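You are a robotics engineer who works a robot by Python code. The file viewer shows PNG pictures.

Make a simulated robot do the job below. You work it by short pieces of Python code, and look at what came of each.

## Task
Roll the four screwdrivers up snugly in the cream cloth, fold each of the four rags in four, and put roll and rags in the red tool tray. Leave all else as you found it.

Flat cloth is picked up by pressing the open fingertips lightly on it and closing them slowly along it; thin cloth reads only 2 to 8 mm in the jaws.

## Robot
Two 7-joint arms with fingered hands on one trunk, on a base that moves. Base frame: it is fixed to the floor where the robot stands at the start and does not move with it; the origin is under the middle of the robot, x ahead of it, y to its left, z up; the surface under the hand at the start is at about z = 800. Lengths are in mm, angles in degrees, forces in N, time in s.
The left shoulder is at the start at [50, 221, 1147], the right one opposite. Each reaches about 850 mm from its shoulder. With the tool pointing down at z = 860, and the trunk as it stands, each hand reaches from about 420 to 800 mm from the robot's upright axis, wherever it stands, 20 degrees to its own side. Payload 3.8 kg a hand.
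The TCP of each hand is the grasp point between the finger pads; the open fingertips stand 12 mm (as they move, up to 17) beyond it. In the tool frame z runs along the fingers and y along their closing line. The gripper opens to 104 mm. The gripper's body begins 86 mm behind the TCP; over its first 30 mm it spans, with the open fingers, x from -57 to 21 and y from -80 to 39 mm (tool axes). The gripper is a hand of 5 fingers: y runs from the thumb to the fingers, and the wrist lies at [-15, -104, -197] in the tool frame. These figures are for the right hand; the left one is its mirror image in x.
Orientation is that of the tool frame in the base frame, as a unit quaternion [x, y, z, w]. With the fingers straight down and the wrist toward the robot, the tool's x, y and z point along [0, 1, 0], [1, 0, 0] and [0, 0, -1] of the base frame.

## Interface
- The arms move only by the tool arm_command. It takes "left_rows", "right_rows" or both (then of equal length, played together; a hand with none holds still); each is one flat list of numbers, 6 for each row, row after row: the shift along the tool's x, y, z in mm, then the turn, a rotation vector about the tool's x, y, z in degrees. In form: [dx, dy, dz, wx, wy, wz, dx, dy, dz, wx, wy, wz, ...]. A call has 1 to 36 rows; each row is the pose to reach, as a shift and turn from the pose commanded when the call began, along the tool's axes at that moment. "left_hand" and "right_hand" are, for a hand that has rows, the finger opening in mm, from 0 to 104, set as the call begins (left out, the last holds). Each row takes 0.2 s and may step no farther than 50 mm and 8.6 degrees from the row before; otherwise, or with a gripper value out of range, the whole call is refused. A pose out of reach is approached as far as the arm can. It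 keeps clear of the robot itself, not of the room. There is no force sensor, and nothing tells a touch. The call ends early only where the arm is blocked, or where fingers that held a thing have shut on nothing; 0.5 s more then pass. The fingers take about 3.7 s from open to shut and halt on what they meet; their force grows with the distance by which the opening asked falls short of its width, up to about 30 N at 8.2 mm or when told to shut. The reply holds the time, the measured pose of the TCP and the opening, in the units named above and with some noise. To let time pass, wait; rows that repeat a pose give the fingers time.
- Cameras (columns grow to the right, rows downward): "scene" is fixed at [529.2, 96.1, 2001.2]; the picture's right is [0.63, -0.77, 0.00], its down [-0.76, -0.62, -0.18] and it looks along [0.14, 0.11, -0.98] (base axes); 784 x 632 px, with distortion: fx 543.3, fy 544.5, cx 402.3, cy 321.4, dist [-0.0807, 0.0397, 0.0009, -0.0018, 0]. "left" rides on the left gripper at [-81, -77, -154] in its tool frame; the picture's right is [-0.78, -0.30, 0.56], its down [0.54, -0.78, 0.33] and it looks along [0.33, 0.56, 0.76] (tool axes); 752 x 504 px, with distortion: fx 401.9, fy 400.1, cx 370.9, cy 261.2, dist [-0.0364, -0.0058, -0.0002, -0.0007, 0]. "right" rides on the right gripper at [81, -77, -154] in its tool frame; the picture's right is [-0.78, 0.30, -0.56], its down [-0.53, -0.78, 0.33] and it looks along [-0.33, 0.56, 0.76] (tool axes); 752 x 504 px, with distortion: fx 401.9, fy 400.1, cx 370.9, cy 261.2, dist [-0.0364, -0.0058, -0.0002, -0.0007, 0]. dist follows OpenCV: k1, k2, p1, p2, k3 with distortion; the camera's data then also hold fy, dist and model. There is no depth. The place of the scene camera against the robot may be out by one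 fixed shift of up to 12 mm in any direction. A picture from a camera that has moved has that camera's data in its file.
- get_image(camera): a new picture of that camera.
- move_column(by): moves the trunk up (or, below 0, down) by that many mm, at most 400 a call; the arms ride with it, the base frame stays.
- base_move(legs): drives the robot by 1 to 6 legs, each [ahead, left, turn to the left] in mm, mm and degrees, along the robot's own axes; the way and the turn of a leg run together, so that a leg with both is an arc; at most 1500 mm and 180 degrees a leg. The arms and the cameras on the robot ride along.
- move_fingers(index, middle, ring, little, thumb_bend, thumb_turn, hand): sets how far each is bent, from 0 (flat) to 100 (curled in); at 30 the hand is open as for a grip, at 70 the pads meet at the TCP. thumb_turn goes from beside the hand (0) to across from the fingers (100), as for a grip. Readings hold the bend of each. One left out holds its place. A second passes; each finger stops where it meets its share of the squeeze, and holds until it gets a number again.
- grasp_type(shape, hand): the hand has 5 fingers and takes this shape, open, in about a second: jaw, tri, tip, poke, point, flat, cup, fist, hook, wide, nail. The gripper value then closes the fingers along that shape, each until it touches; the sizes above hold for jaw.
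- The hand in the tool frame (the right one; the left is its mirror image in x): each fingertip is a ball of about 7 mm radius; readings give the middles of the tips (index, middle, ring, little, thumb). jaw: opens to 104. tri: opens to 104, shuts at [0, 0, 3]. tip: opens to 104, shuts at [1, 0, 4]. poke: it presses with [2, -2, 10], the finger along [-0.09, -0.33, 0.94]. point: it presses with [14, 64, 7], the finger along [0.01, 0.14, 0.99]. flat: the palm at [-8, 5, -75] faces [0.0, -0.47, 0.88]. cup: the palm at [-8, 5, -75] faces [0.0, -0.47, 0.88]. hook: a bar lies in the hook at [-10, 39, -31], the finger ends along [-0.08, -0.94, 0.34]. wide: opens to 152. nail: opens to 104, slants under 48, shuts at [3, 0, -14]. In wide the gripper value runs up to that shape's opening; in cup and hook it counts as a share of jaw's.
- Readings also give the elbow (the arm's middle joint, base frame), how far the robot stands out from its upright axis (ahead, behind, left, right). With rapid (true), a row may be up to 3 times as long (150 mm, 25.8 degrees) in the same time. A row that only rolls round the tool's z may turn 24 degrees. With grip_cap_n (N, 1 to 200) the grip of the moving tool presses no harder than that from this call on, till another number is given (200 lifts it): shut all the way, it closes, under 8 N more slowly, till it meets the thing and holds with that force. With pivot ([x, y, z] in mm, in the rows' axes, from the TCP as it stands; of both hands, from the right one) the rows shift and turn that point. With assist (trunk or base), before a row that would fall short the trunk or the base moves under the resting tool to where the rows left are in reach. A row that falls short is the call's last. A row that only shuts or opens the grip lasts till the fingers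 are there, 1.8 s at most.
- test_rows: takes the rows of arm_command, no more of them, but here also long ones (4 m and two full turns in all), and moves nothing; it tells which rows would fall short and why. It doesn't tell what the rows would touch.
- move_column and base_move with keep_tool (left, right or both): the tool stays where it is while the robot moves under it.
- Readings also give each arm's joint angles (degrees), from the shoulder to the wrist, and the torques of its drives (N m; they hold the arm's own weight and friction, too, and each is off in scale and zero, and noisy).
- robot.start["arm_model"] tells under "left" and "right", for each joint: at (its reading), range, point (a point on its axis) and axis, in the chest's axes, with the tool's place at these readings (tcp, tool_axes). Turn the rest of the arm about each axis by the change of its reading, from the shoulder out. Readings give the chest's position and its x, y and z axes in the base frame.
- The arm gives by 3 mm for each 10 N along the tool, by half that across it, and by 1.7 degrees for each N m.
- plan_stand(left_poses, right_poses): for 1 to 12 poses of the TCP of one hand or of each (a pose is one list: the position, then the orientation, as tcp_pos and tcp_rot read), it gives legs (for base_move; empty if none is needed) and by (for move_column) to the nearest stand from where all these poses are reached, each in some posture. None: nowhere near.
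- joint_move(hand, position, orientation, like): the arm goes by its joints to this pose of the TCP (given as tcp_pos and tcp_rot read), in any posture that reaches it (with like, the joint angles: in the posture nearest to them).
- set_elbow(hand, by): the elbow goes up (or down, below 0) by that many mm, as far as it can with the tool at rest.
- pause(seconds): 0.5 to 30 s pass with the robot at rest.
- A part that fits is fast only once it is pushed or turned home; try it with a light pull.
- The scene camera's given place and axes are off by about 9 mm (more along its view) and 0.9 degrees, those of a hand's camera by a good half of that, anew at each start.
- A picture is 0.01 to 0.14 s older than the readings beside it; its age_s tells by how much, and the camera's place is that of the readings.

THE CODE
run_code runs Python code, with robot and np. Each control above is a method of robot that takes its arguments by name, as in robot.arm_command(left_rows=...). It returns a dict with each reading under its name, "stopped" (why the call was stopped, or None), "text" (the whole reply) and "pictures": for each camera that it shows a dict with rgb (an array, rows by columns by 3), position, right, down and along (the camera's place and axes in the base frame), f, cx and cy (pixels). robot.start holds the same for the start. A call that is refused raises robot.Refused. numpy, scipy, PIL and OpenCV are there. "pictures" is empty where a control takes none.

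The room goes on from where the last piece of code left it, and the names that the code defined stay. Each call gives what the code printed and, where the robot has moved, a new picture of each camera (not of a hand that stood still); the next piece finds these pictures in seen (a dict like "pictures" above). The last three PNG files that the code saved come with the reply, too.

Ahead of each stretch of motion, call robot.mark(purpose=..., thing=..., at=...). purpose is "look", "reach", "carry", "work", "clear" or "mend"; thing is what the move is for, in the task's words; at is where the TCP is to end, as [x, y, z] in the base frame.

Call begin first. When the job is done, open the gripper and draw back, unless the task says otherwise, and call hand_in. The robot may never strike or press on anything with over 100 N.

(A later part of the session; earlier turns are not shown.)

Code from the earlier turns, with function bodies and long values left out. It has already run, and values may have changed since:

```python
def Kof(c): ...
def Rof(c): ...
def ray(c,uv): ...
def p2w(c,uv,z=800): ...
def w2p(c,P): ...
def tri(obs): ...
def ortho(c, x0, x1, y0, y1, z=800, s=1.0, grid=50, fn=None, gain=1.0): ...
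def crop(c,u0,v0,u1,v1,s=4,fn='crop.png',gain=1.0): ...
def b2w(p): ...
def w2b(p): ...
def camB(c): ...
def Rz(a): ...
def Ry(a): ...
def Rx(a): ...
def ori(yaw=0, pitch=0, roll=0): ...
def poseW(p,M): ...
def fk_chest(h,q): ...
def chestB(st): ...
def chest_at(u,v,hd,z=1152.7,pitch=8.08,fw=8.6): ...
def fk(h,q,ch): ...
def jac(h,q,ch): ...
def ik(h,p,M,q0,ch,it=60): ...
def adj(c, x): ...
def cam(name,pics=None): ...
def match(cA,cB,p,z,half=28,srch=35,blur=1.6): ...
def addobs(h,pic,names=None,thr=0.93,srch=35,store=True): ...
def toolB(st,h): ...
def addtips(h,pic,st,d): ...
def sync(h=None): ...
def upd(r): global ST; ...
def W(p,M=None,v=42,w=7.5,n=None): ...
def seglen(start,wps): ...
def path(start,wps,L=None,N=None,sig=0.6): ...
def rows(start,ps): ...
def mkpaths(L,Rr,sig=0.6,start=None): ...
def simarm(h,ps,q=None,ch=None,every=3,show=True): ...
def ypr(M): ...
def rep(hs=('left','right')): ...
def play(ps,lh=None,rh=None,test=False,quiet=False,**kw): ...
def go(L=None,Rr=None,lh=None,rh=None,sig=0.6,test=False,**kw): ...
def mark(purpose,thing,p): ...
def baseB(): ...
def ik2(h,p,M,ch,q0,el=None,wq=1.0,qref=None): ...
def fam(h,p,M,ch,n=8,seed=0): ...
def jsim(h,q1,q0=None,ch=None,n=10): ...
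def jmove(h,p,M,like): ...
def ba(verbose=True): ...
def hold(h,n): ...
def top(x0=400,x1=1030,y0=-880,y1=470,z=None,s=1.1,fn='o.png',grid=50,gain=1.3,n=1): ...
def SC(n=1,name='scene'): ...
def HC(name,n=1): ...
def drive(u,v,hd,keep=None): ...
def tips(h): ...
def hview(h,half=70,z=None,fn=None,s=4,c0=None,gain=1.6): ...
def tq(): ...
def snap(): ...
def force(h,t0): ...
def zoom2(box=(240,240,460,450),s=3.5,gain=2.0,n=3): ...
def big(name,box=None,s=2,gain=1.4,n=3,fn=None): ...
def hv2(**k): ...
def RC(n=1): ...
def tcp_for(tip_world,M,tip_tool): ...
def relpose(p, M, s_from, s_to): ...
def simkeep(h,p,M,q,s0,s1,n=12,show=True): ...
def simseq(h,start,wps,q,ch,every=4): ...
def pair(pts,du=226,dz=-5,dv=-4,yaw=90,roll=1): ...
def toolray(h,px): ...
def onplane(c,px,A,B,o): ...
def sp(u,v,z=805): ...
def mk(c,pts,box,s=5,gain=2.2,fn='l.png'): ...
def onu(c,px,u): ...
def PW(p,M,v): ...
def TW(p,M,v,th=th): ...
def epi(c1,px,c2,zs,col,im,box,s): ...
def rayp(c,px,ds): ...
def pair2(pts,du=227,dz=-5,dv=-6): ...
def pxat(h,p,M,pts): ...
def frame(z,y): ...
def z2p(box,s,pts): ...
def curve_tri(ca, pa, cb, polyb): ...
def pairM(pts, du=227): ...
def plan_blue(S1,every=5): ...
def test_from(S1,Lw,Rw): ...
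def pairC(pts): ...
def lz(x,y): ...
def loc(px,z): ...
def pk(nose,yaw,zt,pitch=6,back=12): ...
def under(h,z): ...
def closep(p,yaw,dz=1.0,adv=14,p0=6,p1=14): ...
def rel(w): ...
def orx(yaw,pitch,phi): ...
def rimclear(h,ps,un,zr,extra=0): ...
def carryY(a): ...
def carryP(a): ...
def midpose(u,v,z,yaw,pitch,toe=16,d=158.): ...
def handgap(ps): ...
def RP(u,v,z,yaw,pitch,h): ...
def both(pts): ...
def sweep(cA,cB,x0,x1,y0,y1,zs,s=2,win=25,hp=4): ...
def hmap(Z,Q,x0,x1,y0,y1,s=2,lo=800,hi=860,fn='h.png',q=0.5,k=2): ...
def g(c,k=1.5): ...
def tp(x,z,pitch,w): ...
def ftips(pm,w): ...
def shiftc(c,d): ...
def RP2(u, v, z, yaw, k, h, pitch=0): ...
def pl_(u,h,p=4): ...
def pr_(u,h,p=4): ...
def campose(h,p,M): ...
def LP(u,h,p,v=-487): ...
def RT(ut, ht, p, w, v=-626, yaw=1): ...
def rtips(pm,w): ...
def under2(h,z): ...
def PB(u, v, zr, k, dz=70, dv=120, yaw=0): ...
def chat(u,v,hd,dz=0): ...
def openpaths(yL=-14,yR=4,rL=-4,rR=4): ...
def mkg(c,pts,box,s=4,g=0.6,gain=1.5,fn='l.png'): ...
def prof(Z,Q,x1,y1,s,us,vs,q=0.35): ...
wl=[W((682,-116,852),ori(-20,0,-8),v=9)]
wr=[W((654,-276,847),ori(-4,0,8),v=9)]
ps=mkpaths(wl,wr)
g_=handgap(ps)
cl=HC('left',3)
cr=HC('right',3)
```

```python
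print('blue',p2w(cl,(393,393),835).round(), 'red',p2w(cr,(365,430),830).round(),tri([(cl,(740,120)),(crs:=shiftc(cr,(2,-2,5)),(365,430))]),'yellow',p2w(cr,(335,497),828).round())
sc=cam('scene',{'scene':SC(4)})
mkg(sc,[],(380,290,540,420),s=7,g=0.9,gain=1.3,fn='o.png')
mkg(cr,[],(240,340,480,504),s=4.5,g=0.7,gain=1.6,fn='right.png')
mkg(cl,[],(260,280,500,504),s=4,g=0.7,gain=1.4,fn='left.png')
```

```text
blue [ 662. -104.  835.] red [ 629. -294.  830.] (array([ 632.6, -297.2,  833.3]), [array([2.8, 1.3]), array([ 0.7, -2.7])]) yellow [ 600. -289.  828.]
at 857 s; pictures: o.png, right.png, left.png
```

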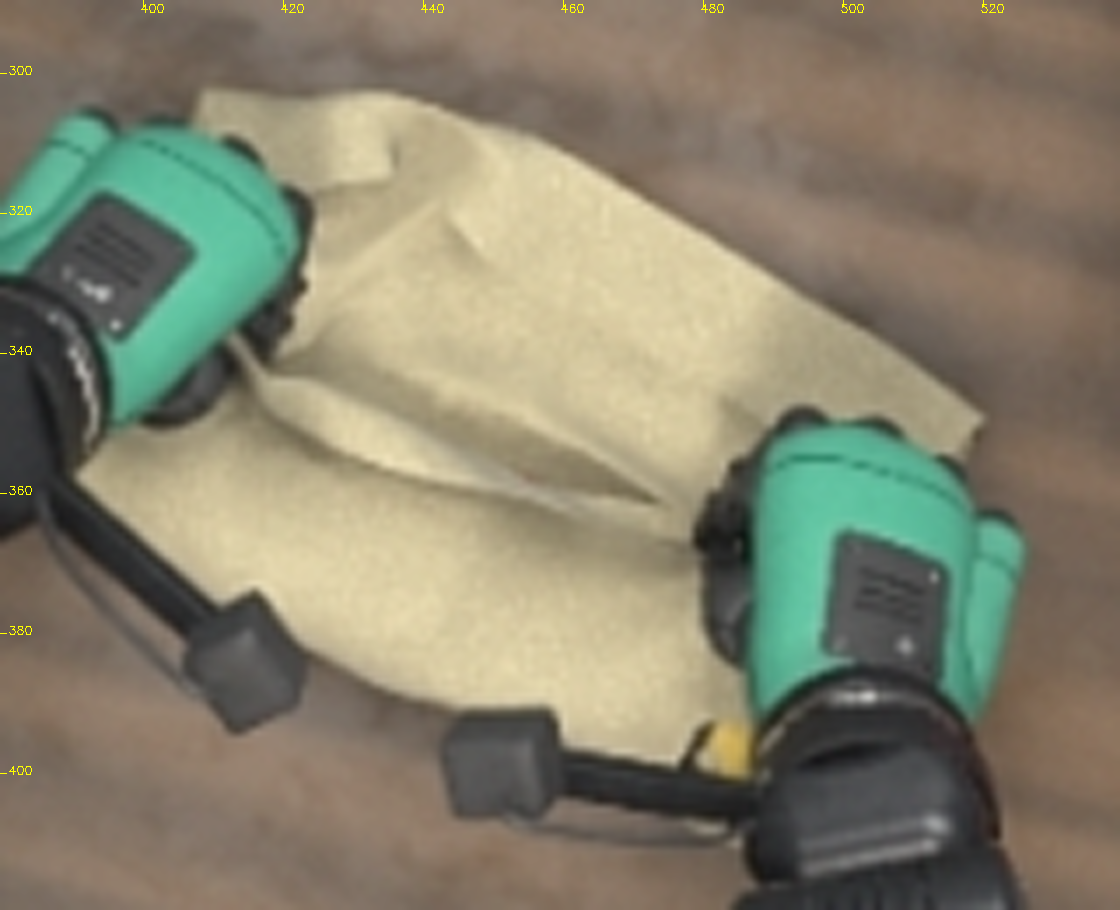

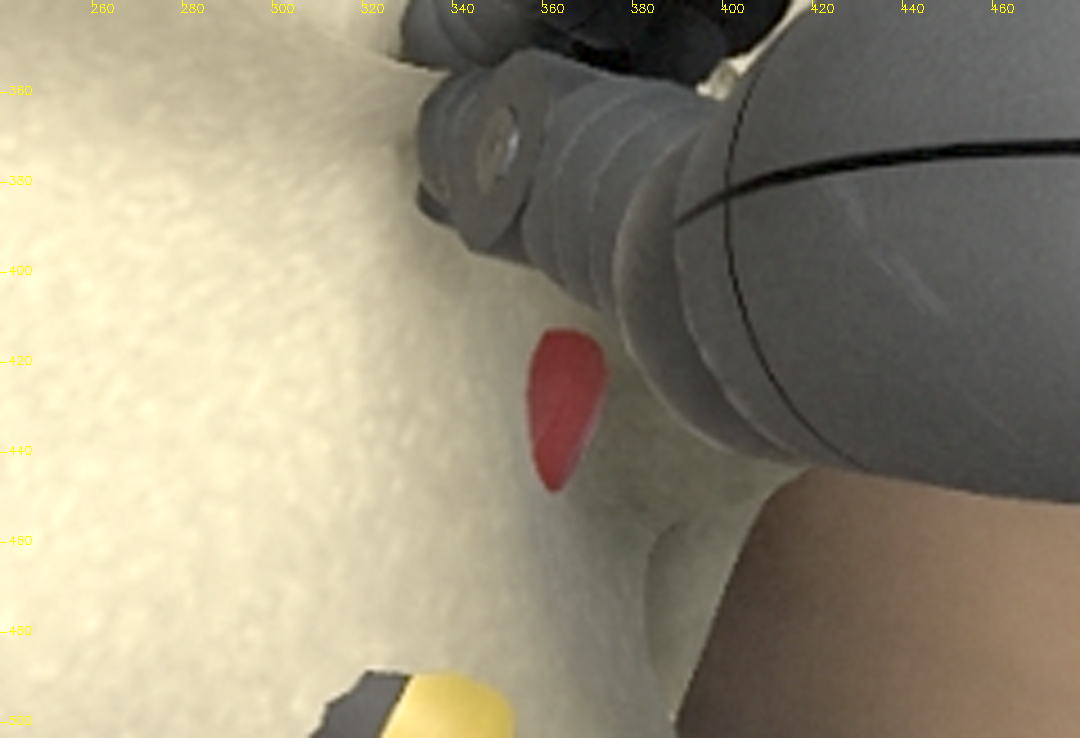

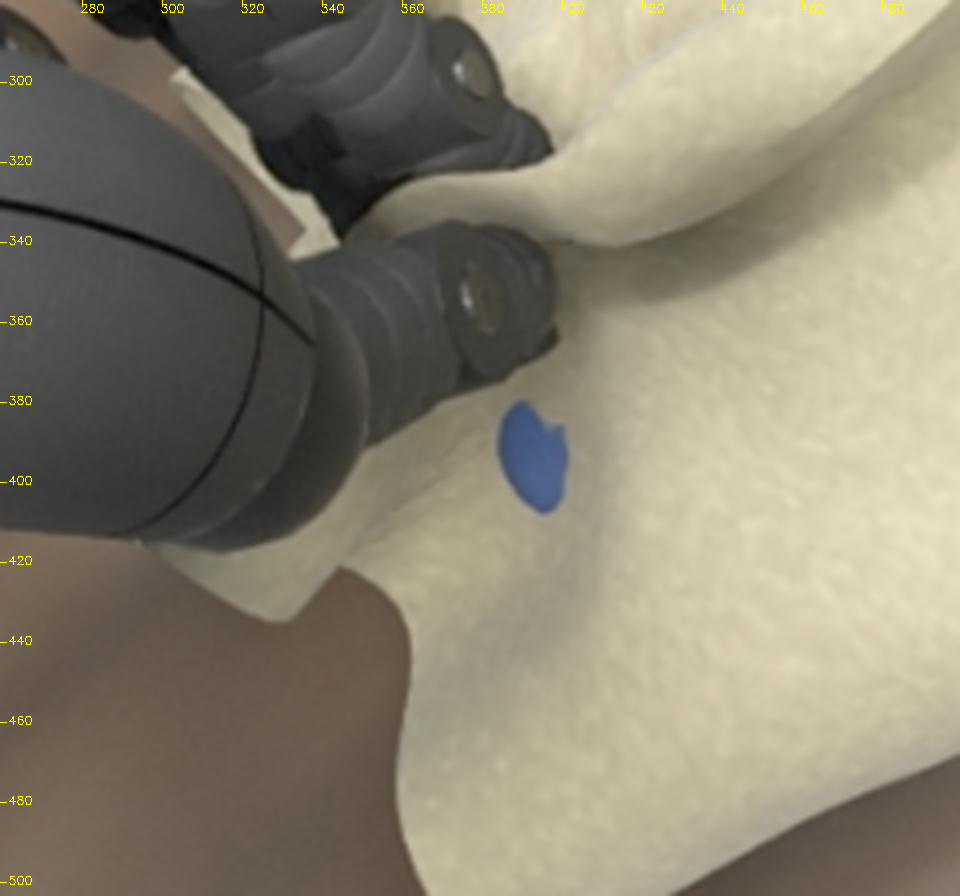

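```python
wl=[W((688,-117,847),ori(-19,-10,-7),v=7,w=6),W((692,-118,835),ori(-18,-20,-6),v=7,w=6)]
wr=[W((661,-277,842),ori(-5,-10,7),v=7,w=6),W((666,-278,830),ori(-6,-20,6),v=7,w=6)]
ps=mkpaths(wl,wr); g_=handgap(ps); print(g_)
go(wl,wr,test=True)
print([ (j['range']) for j in robot.start['arm_model']['right']['joints']] if 'joints' in robot.start['arm_model']['right'] else robot.start['arm_model']['right'].keys())
```

```text
[21. 13.  5. -2. -6.]
left 0 [ 683.8 -116.3  850.5] q [ 67.  43. -81.  92.  51. -51.  47.] err 0.0 0.0 elb [ 407.  208. 1109.] wr [ 609.  -46. 1049.]
left 3 [ 690.9 -117.7  838.2] q [ 71.  33. -81.  76.  65. -62.  37.] err 0.0 0.0 elb [ 434.  160. 1113.] wr [ 663.  -70. 1055.]
left 4 [ 692. -118.  835.] q [ 72.  30. -81.  72.  67. -64.  35.] err 0.0 0.0 elb [ 438.  148. 1113.] wr [ 673.  -74. 1054.]
right 0 [ 656.1 -276.3  845.5] q [ 33.  14. -35.  92.  15. -75.  36.] err 0.0 0.0 elb [ 272. -454.  970.] wr [ 559. -311. 1044.]
right 3 [ 664.6 -277.7  833.2] q [ 42.   8. -34.  75.  21. -84.  32.] err 0.0 0.0 elb [ 317. -429.  997.] wr [ 619. -310. 1050.]
right 4 [ 666. -278.  830.] q [ 44.   7. -34.  71.  22. -85.  31.] err 0.0 0.0 elb [ 325. -424. 1004.] wr [ 631. -310. 1049.]
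5 rows: every row is in reach
left fingertips at the last pose, as now bent (base frame): [[680.0, 180.0, 829.0], [676.0, 196.0, 828.0], [672.0, 216.0, 832.0], [675.0, 232.0, 841.0], [667.0, 186.0, 835.0]]
right fingertips at the last pose, as now bent (base frame): [[721.0, 39.0, 825.0], [725.0, 24.0, 824.0], [729.0, 7.0, 827.0], [739.0, -8.0, 836.0], [715.0, 31.0, 828.0]]
dict_keys(['at', 'range', 'point', 'axis', 'slides', 'tcp', 'tool_axes'])
at 857 s; pictures: scene
```

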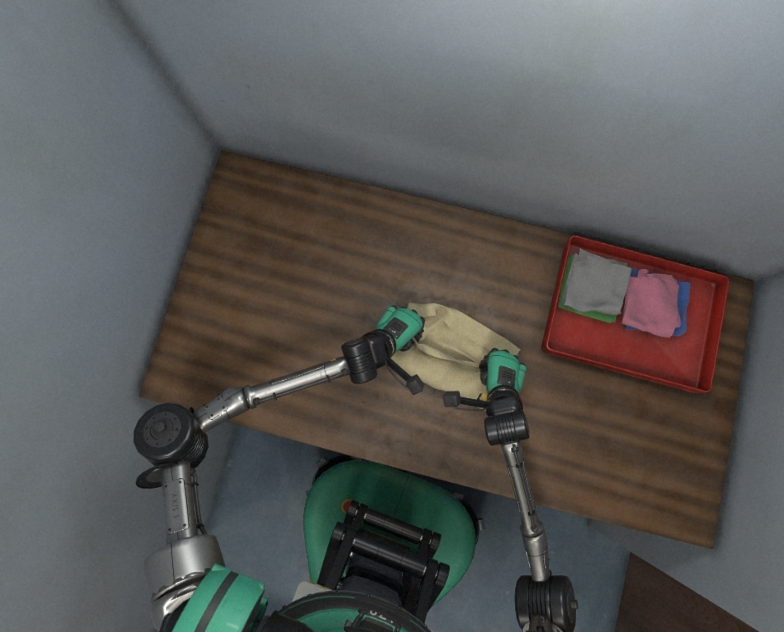

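```python
wl=[W((688,-117,847),ori(-19,-10,-10),v=7,w=6),W((692,-118,835),ori(-18,-18,-12),v=7,w=6)]
wr=[W((661,-277,842),ori(-5,-10,10),v=7,w=6),W((666,-278,830),ori(-6,-18,12),v=7,w=6)]
ps=mkpaths(wl,wr); g_=handgap(ps); print(g_)
print(robot.start['arm_model']['right']['range'])
assert g_.min()>12
mark('work','cream cloth',wl[-1]['p'])
go(wl,wr)
cl=HC('left',3); cr=HC('right',3)
mkg(cl,[],(0,0,752,504),s=1.5,g=0.8,gain=1.3,fn='left.png')
mkg(cr,[],(0,0,752,504),s=1.5,g=0.8,gain=1.3,fn='right.png')
top(420,860,-460,20,z=815,s=2.2,fn='o.png',n=3)
```

```text
[27. 27. 29. 31. 32.]
[[-66.0, 170.0], [-23.0, 147.0], [-147.0, 147.0], [2.0, 144.0], [-164.0, 164.0], [-115.0, 115.0], [-172.0, 172.0]]
left p [ 691.8 -117.9  835.3] dev [-0.2  0.1  0.3] ypr [-18.  -17.8 -11.9] w 0.0 elb [ 431.  165. 1112.] q [ 70.  34. -81.  74.  71. -59.  35.]
right p [ 666.5 -278.1  832.6] dev [ 0.5 -0.1  2.6] ypr [ -5.8 -18.   12.1] w 0.0 elb [ 318. -454. 1005.] q [ 44.  13. -38.  75.  31. -80.  37.]
t 858.5 base [ 117.3 -157.3] -7.0 chest [ 110.6 -156.9 1214.9] stopped None
at 859 s; pictures: scene, right, left, left.png, right.png, o.png
```

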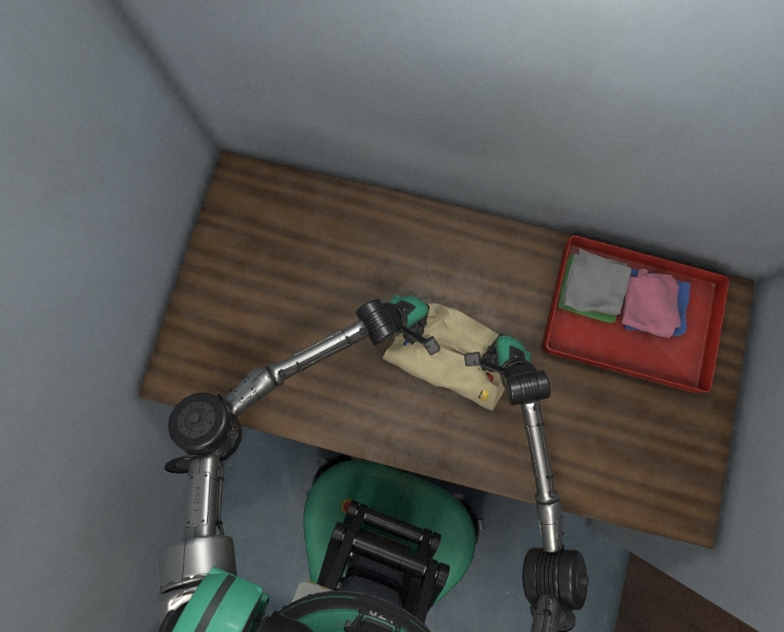

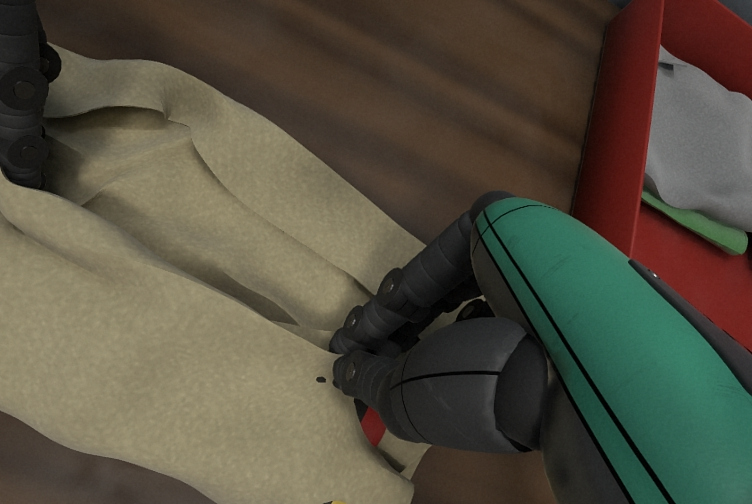

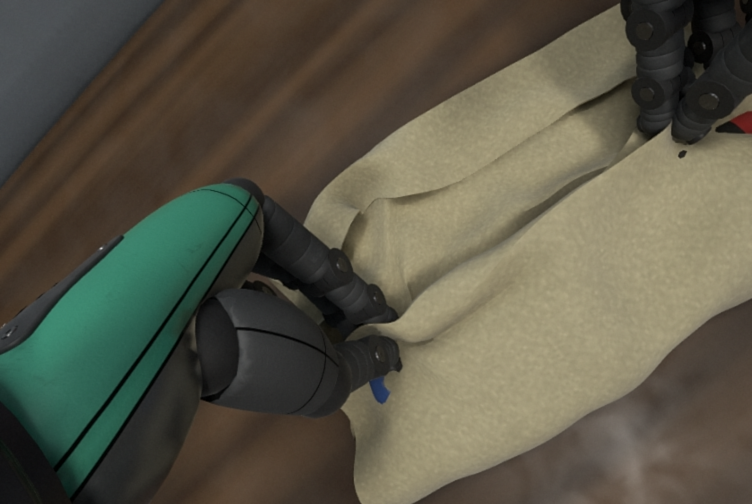

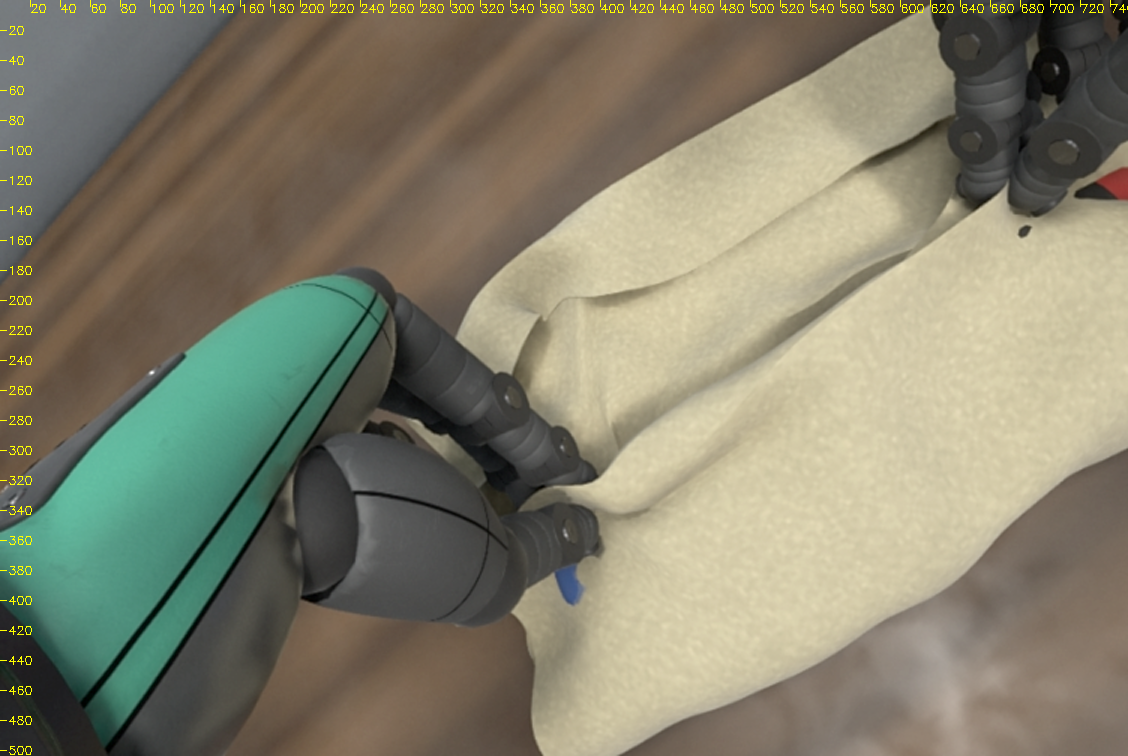

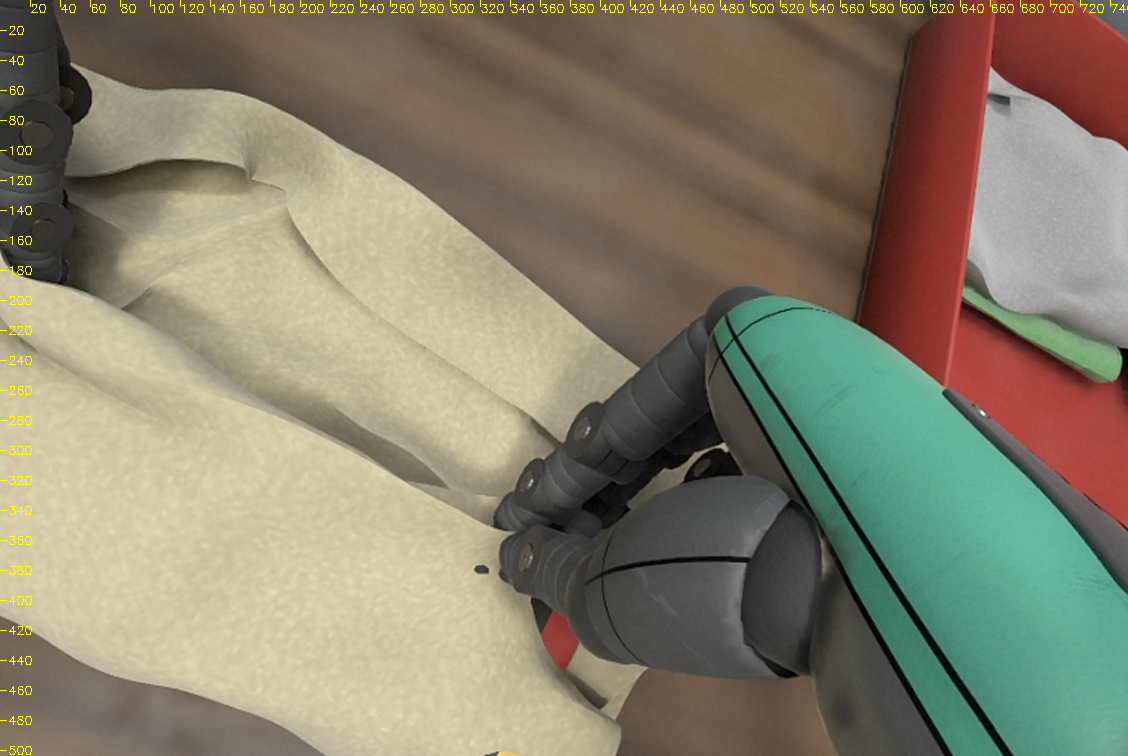

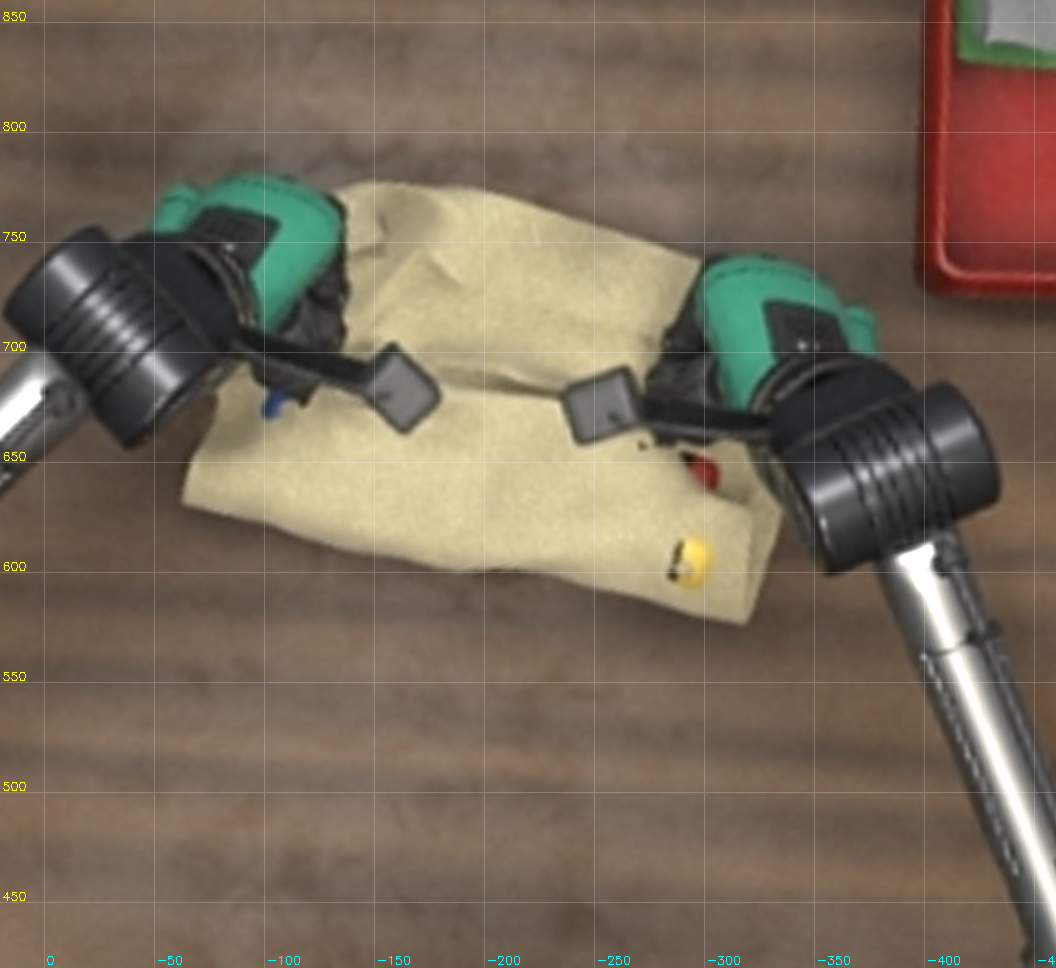

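```python
Ml=ori(-18,-20,-12); Mr=ori(-6,-20,12)
wl=[W((703,-120,837),Ml,v=7),W((713,-122,830),Ml,v=7),W((714,-122,819),Ml,v=6)]
wr=[W((678,-280,833),Mr,v=7),W((688,-282,825),Mr,v=7),W((689,-282,814),Mr,v=6)]
ps=mkpaths(wl,wr); g_=handgap(ps); print(g_)
assert g_.min()>12
mark('work','cream cloth',wl[-1]['p'])
go(wl,wr)
print(tips('left').round(),tips('right').round())
cl=HC('left',3); cr=HC('right',3)
mkg(cl,[],(0,0,752,504),s=1.5,g=0.8,gain=1.3,fn='left.png')
mkg(cr,[],(0,0,752,504),s=1.5,g=0.8,gain=1.3,fn='right.png')
top(420,860,-460,20,z=825,s=2.2,fn='o.png',n=3)
```

```text
[31. 31. 30. 30. 30. 30. 30.]
left p [ 716.1 -121.7  820.9] dev [2.1 0.3 1.9] ypr [-18.  -19.8 -12.1] w 0.0 elb [ 441.  132. 1106.] q [ 71.  27. -80.  61.  74. -59.  28.]
right p [ 689.7 -281.8  814.9] dev [0.7 0.2 0.9] ypr [ -5.8 -19.9  12.2] w 0.0 elb [ 337. -436. 1019.] q [ 48.   9. -38.  63.  32. -76.  32.]
t 860.4 base [ 117.3 -157.2] -7.0 chest [ 111.  -157.  1214.8] stopped None
[[ 716. -131.  817.]
 [ 719. -116.  813.]
 [ 723.  -95.  815.]
 [ 733.  -81.  823.]
 [ 707. -121.  822.]] [[ 693. -275.  810.]
 [ 691. -291.  808.]
 [ 685. -308.  810.]
 [ 688. -326.  817.]
 [ 684. -281.  814.]]
at 861 s; pictures: scene, right, left, left.png, right.png, o.png
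```

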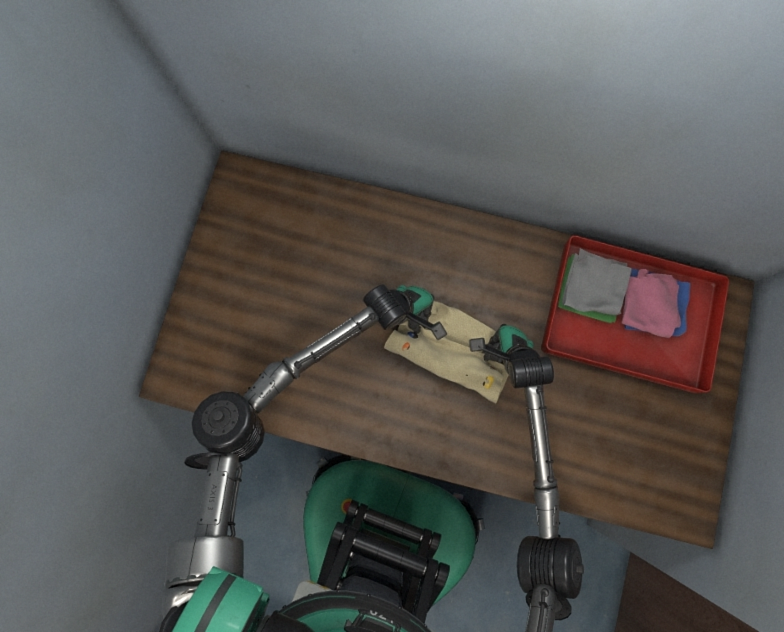

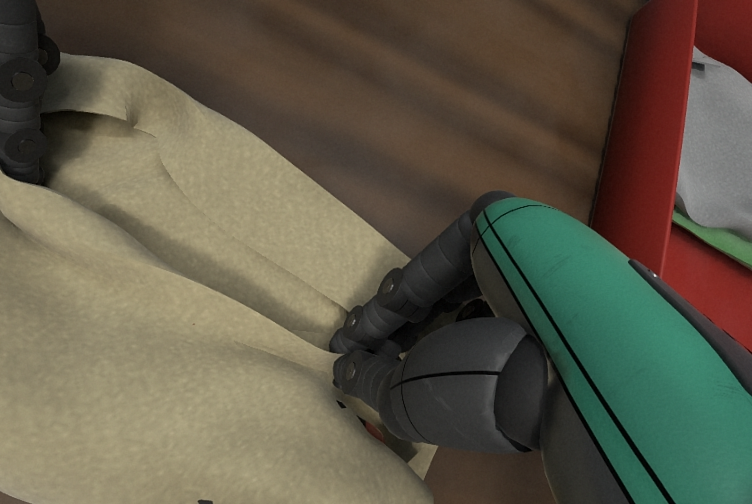

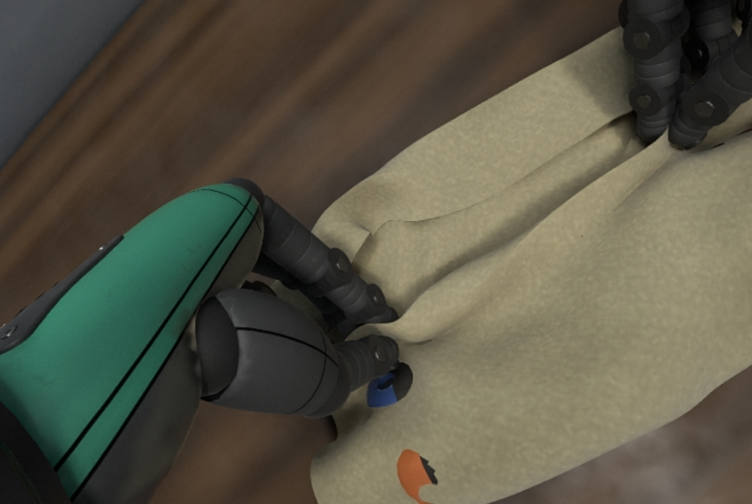

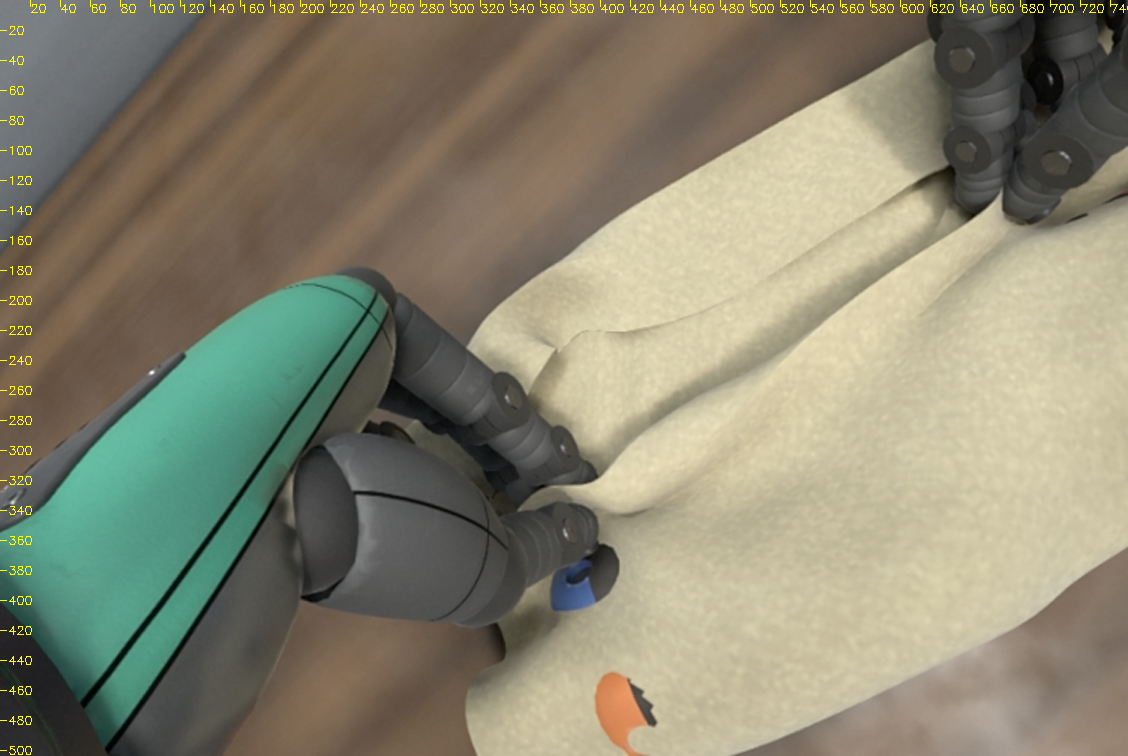

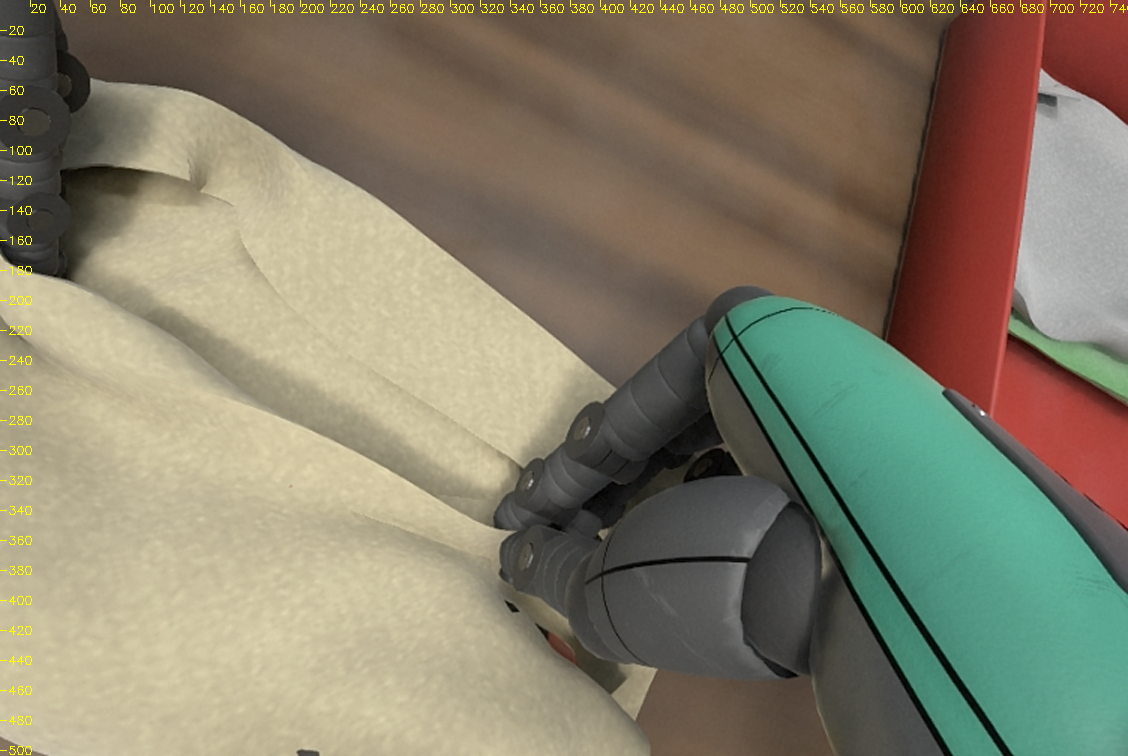

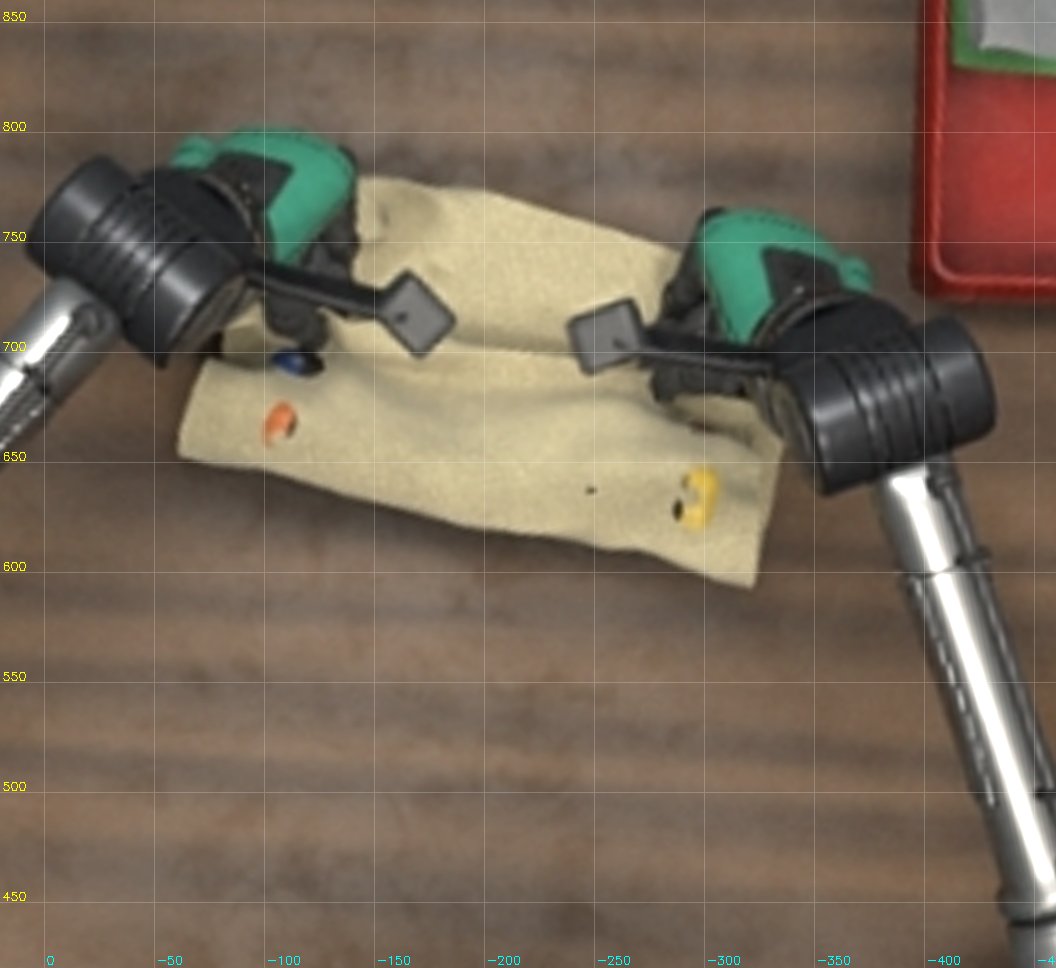

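```python
wl=[W((722,-124,823),Ml,n=4),W((724,-124,842),ori(-18,-16,-11),v=10),W((722,-112,868),ori(-16,-4,-6),v=16)]
wr=[W((696,-283,818),Mr,n=4),W((698,-283,837),ori(-6,-16,11),v=10),W((692,-298,863),ori(-8,-4,6),v=16)]
ps=mkpaths(wl,wr,0.4); g_=handgap(ps); print(g_)
assert g_.min()>12
mark('clear','cream cloth',wl[-1]['p'])
go(wl,wr,lh=18,rh=18,sig=0.4)
cl=HC('left',3); cr=HC('right',3)
mkg(cl,[],(0,0,752,504),s=1.5,g=0.8,gain=1.3,fn='left.png')
mkg(cr,[],(0,0,752,504),s=1.5,g=0.8,gain=1.3,fn='right.png')
top(420,860,-460,20,z=815,s=2.2,fn='o.png',n=3)
```

```text
[30. 30. 30. 30. 29. 27. 26. 26. 26.]
left p [ 722.4 -111.8  866.7] dev [ 0.4  0.2 -1.3] ypr [-16.1  -3.8  -6.3] w 19.0 elb [ 425.  188. 1124.] q [ 73.  39. -83.  84.  55. -53.  46.]
right p [ 692.3 -297.4  862.4] dev [ 0.3  0.6 -0.6] ypr [-8.1 -3.8  5.9] w 18.0 elb [ 310. -469. 1003.] q [ 43.  16. -40.  84.  20. -76.  41.]
t 862.9 base [ 117.3 -157.2] -7.0 chest [ 111.5 -156.9 1214.8] stopped None
at 863 s; pictures: scene, right, left, left.png, right.png, o.png
```

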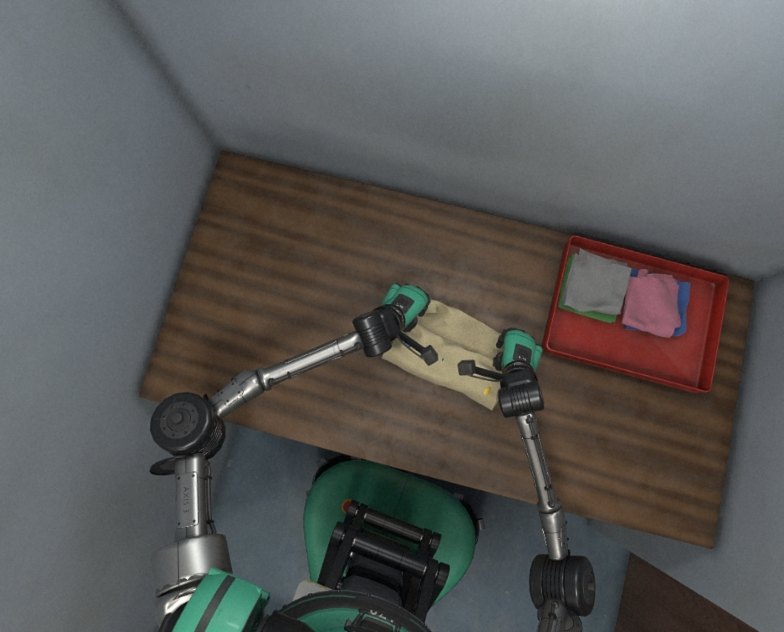

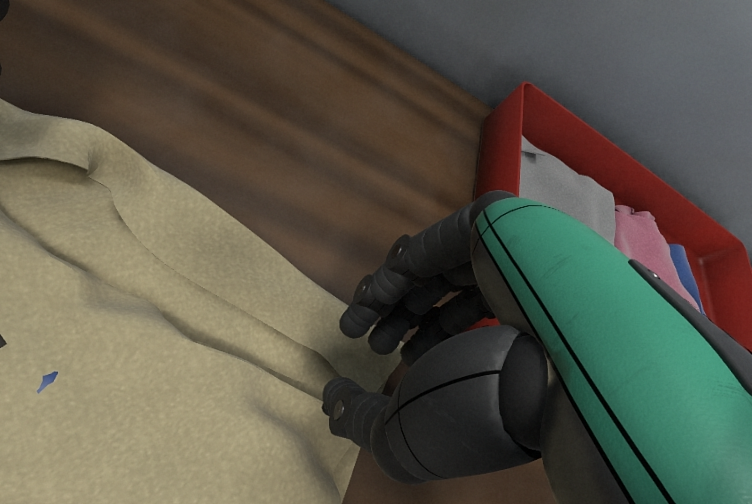

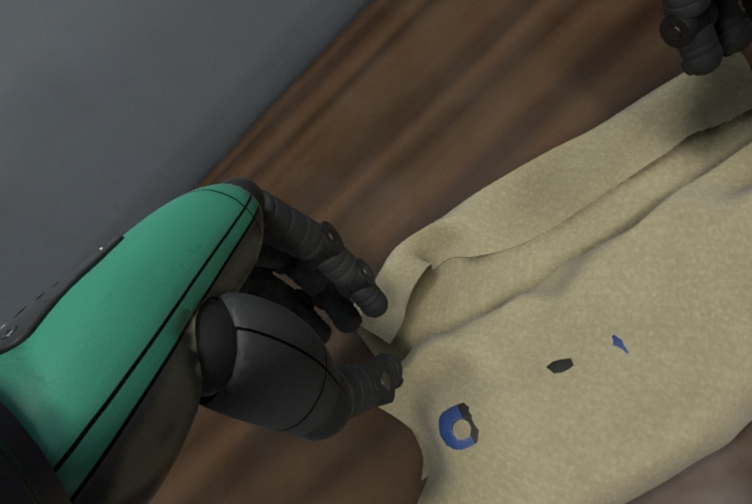

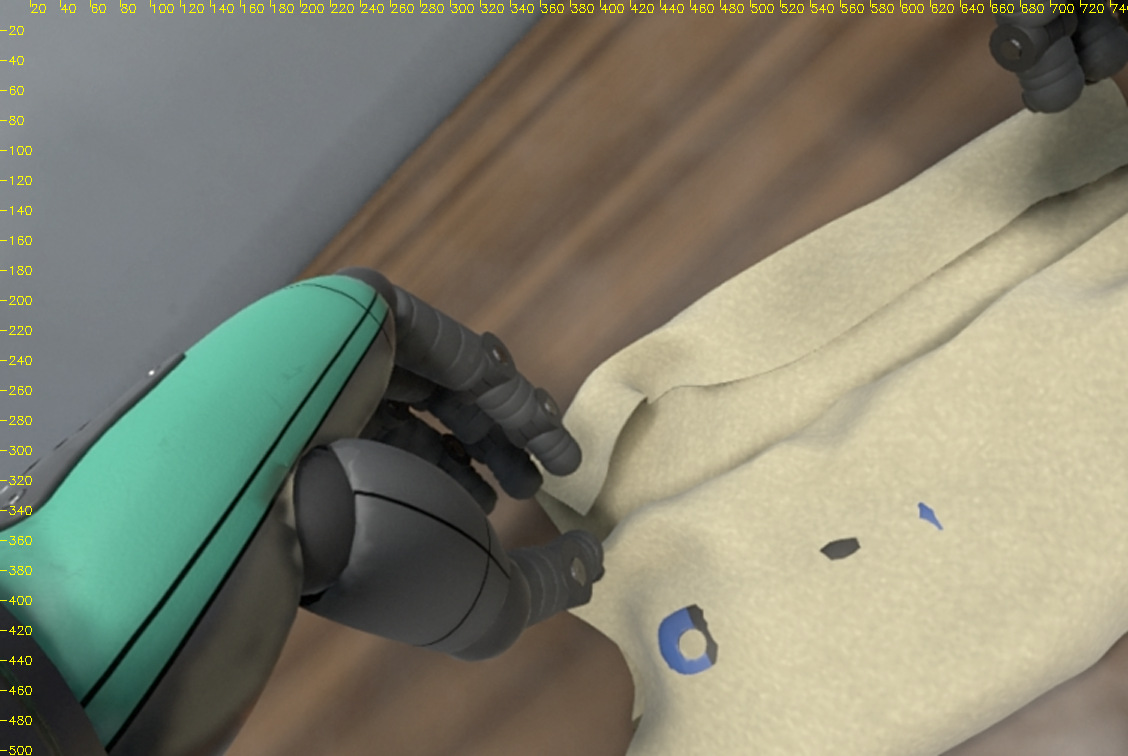

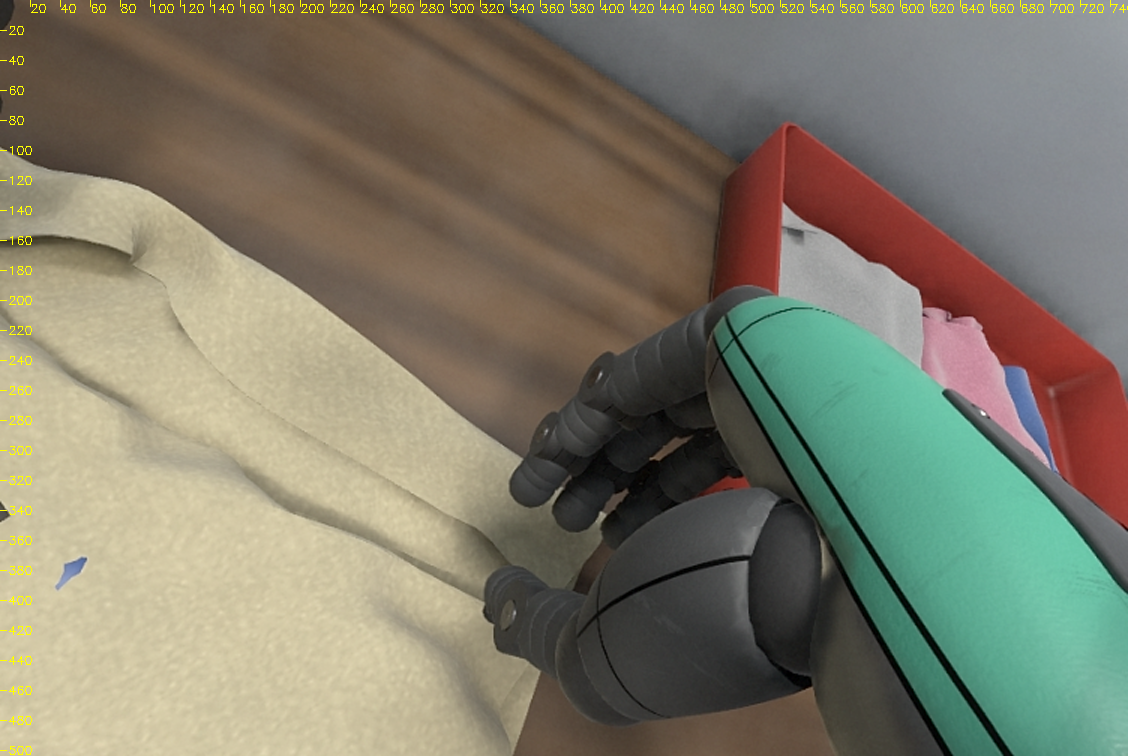

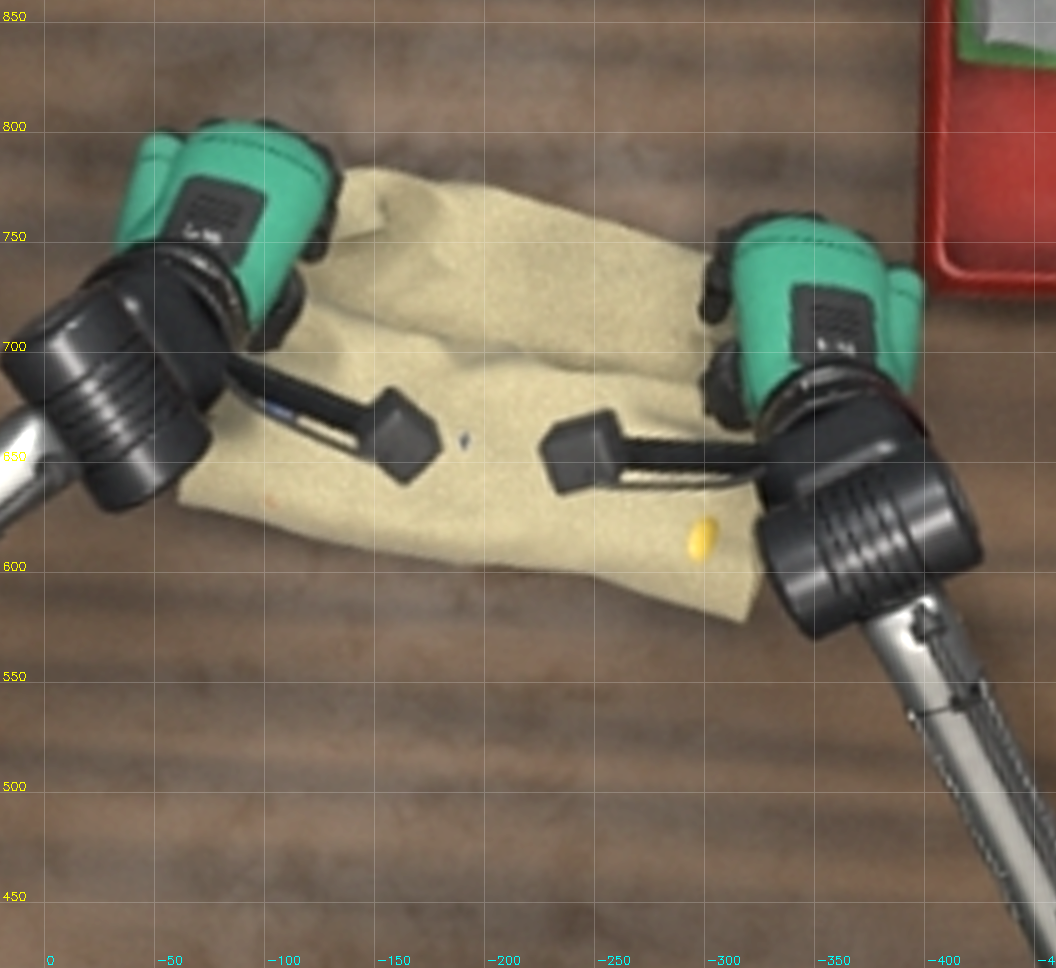

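```python
mkg(cl,[],(340,200,540,400),s=5,g=0.8,gain=1.6,fn='left.png')
mkg(cr,[],(220,270,420,490),s=4.5,g=0.8,gain=1.7,fn='right.png')
PL=np.array([(391,343),(404,310),(413,288),(431,265),(452,258),(490,254),(540,236),(600,198),(660,160),(694,134),(750,111)],float)
for z in (805,813): print(z,p2w(cl,PL,z).round().tolist())
PR=np.array([(0,160),(40,157),(87,170),(108,190),(120,218),(160,263),(220,300),(280,335),(320,355),(338,377)],float)
for z in (801,808): print(z,p2w(cr,PR,z).round().tolist())
print('inner edge L',p2w(cl,np.array([(405,360),(420,342),(470,322),(540,287),(600,247),(670,192),(750,143)],float),806).round().tolist())
print('inner edge R',p2w(cr,np.array([(30,237),(100,280),(160,310),(200,340),(260,366),(320,400)],float),802).round().tolist())
print('fold L',p2w(cl,np.array([(360,327),(378,275),(400,244),(470,196),(560,142),(680,76)],float),805).round().tolist())
print('fold R',p2w(cr,np.array([(90,123),(200,199),(280,255),(345,303),(398,345),(385,385),(360,450),(342,500)],float),800).round().tolist())
```

```text
805 [[739.0, -103.0, 805.0], [749.0, -122.0, 805.0], [755.0, -136.0, 805.0], [758.0, -154.0, 805.0], [752.0, -166.0, 805.0], [737.0, -183.0, 805.0], [723.0, -209.0, 805.0], [716.0, -246.0, 805.0], [708.0, -281.0, 805.0], [705.0, -303.0, 805.0], [693.0, -328.0, 805.0]]
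813 [[735.0, -105.0, 813.0], [745.0, -124.0, 813.0], [752.0, -136.0, 813.0], [754.0, -154.0, 813.0], [748.0, -166.0, 813.0], [733.0, -182.0, 813.0], [721.0, -207.0, 813.0], [713.0, -243.0, 813.0], [705.0, -277.0, 813.0], [703.0, -298.0, 813.0], [691.0, -322.0, 813.0]]
801 [[742.0, -113.0, 801.0], [752.0, -126.0, 801.0], [755.0, -148.0, 801.0], [749.0, -162.0, 801.0], [737.0, -174.0, 801.0], [721.0, -201.0, 801.0], [714.0, -237.0, 801.0], [706.0, -274.0, 801.0], [703.0, -300.0, 801.0], [694.0, -314.0, 801.0]]
808 [[739.0, -117.0, 808.0], [748.0, -130.0, 808.0], [752.0, -150.0, 808.0], [746.0, -164.0, 808.0], [734.0, -175.0, 808.0], [719.0, -202.0, 808.0], [711.0, -236.0, 808.0], [704.0, -273.0, 808.0], [701.0, -298.0, 808.0], [692.0, -311.0, 808.0]]
inner edge L [[725.0, -104.0, 806.0], [726.0, -117.0, 806.0], [715.0, -147.0, 806.0], [702.0, -187.0, 806.0], [696.0, -224.0, 806.0], [692.0, -268.0, 806.0], [682.0, -311.0, 806.0]]
inner edge R [[710.0, -145.0, 802.0], [702.0, -181.0, 802.0], [698.0, -211.0, 802.0], [690.0, -235.0, 802.0], [686.0, -269.0, 802.0], [679.0, -306.0, 802.0]]
fold L [[762.0, -93.0, 805.0], [780.0, -124.0, 805.0], [785.0, -149.0, 805.0], [774.0, -202.0, 805.0], [757.0, -261.0, 805.0], [734.0, -330.0, 805.0]]
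fold R [[783.0, -135.0, 800.0], [767.0, -204.0, 800.0], [753.0, -259.0, 800.0], [739.0, -307.0, 800.0], [725.0, -350.0, 800.0], [698.0, -346.0, 800.0], [659.0, -338.0, 800.0], [633.0, -333.0, 800.0]]
at 863 s; pictures: left.png, right.png
```

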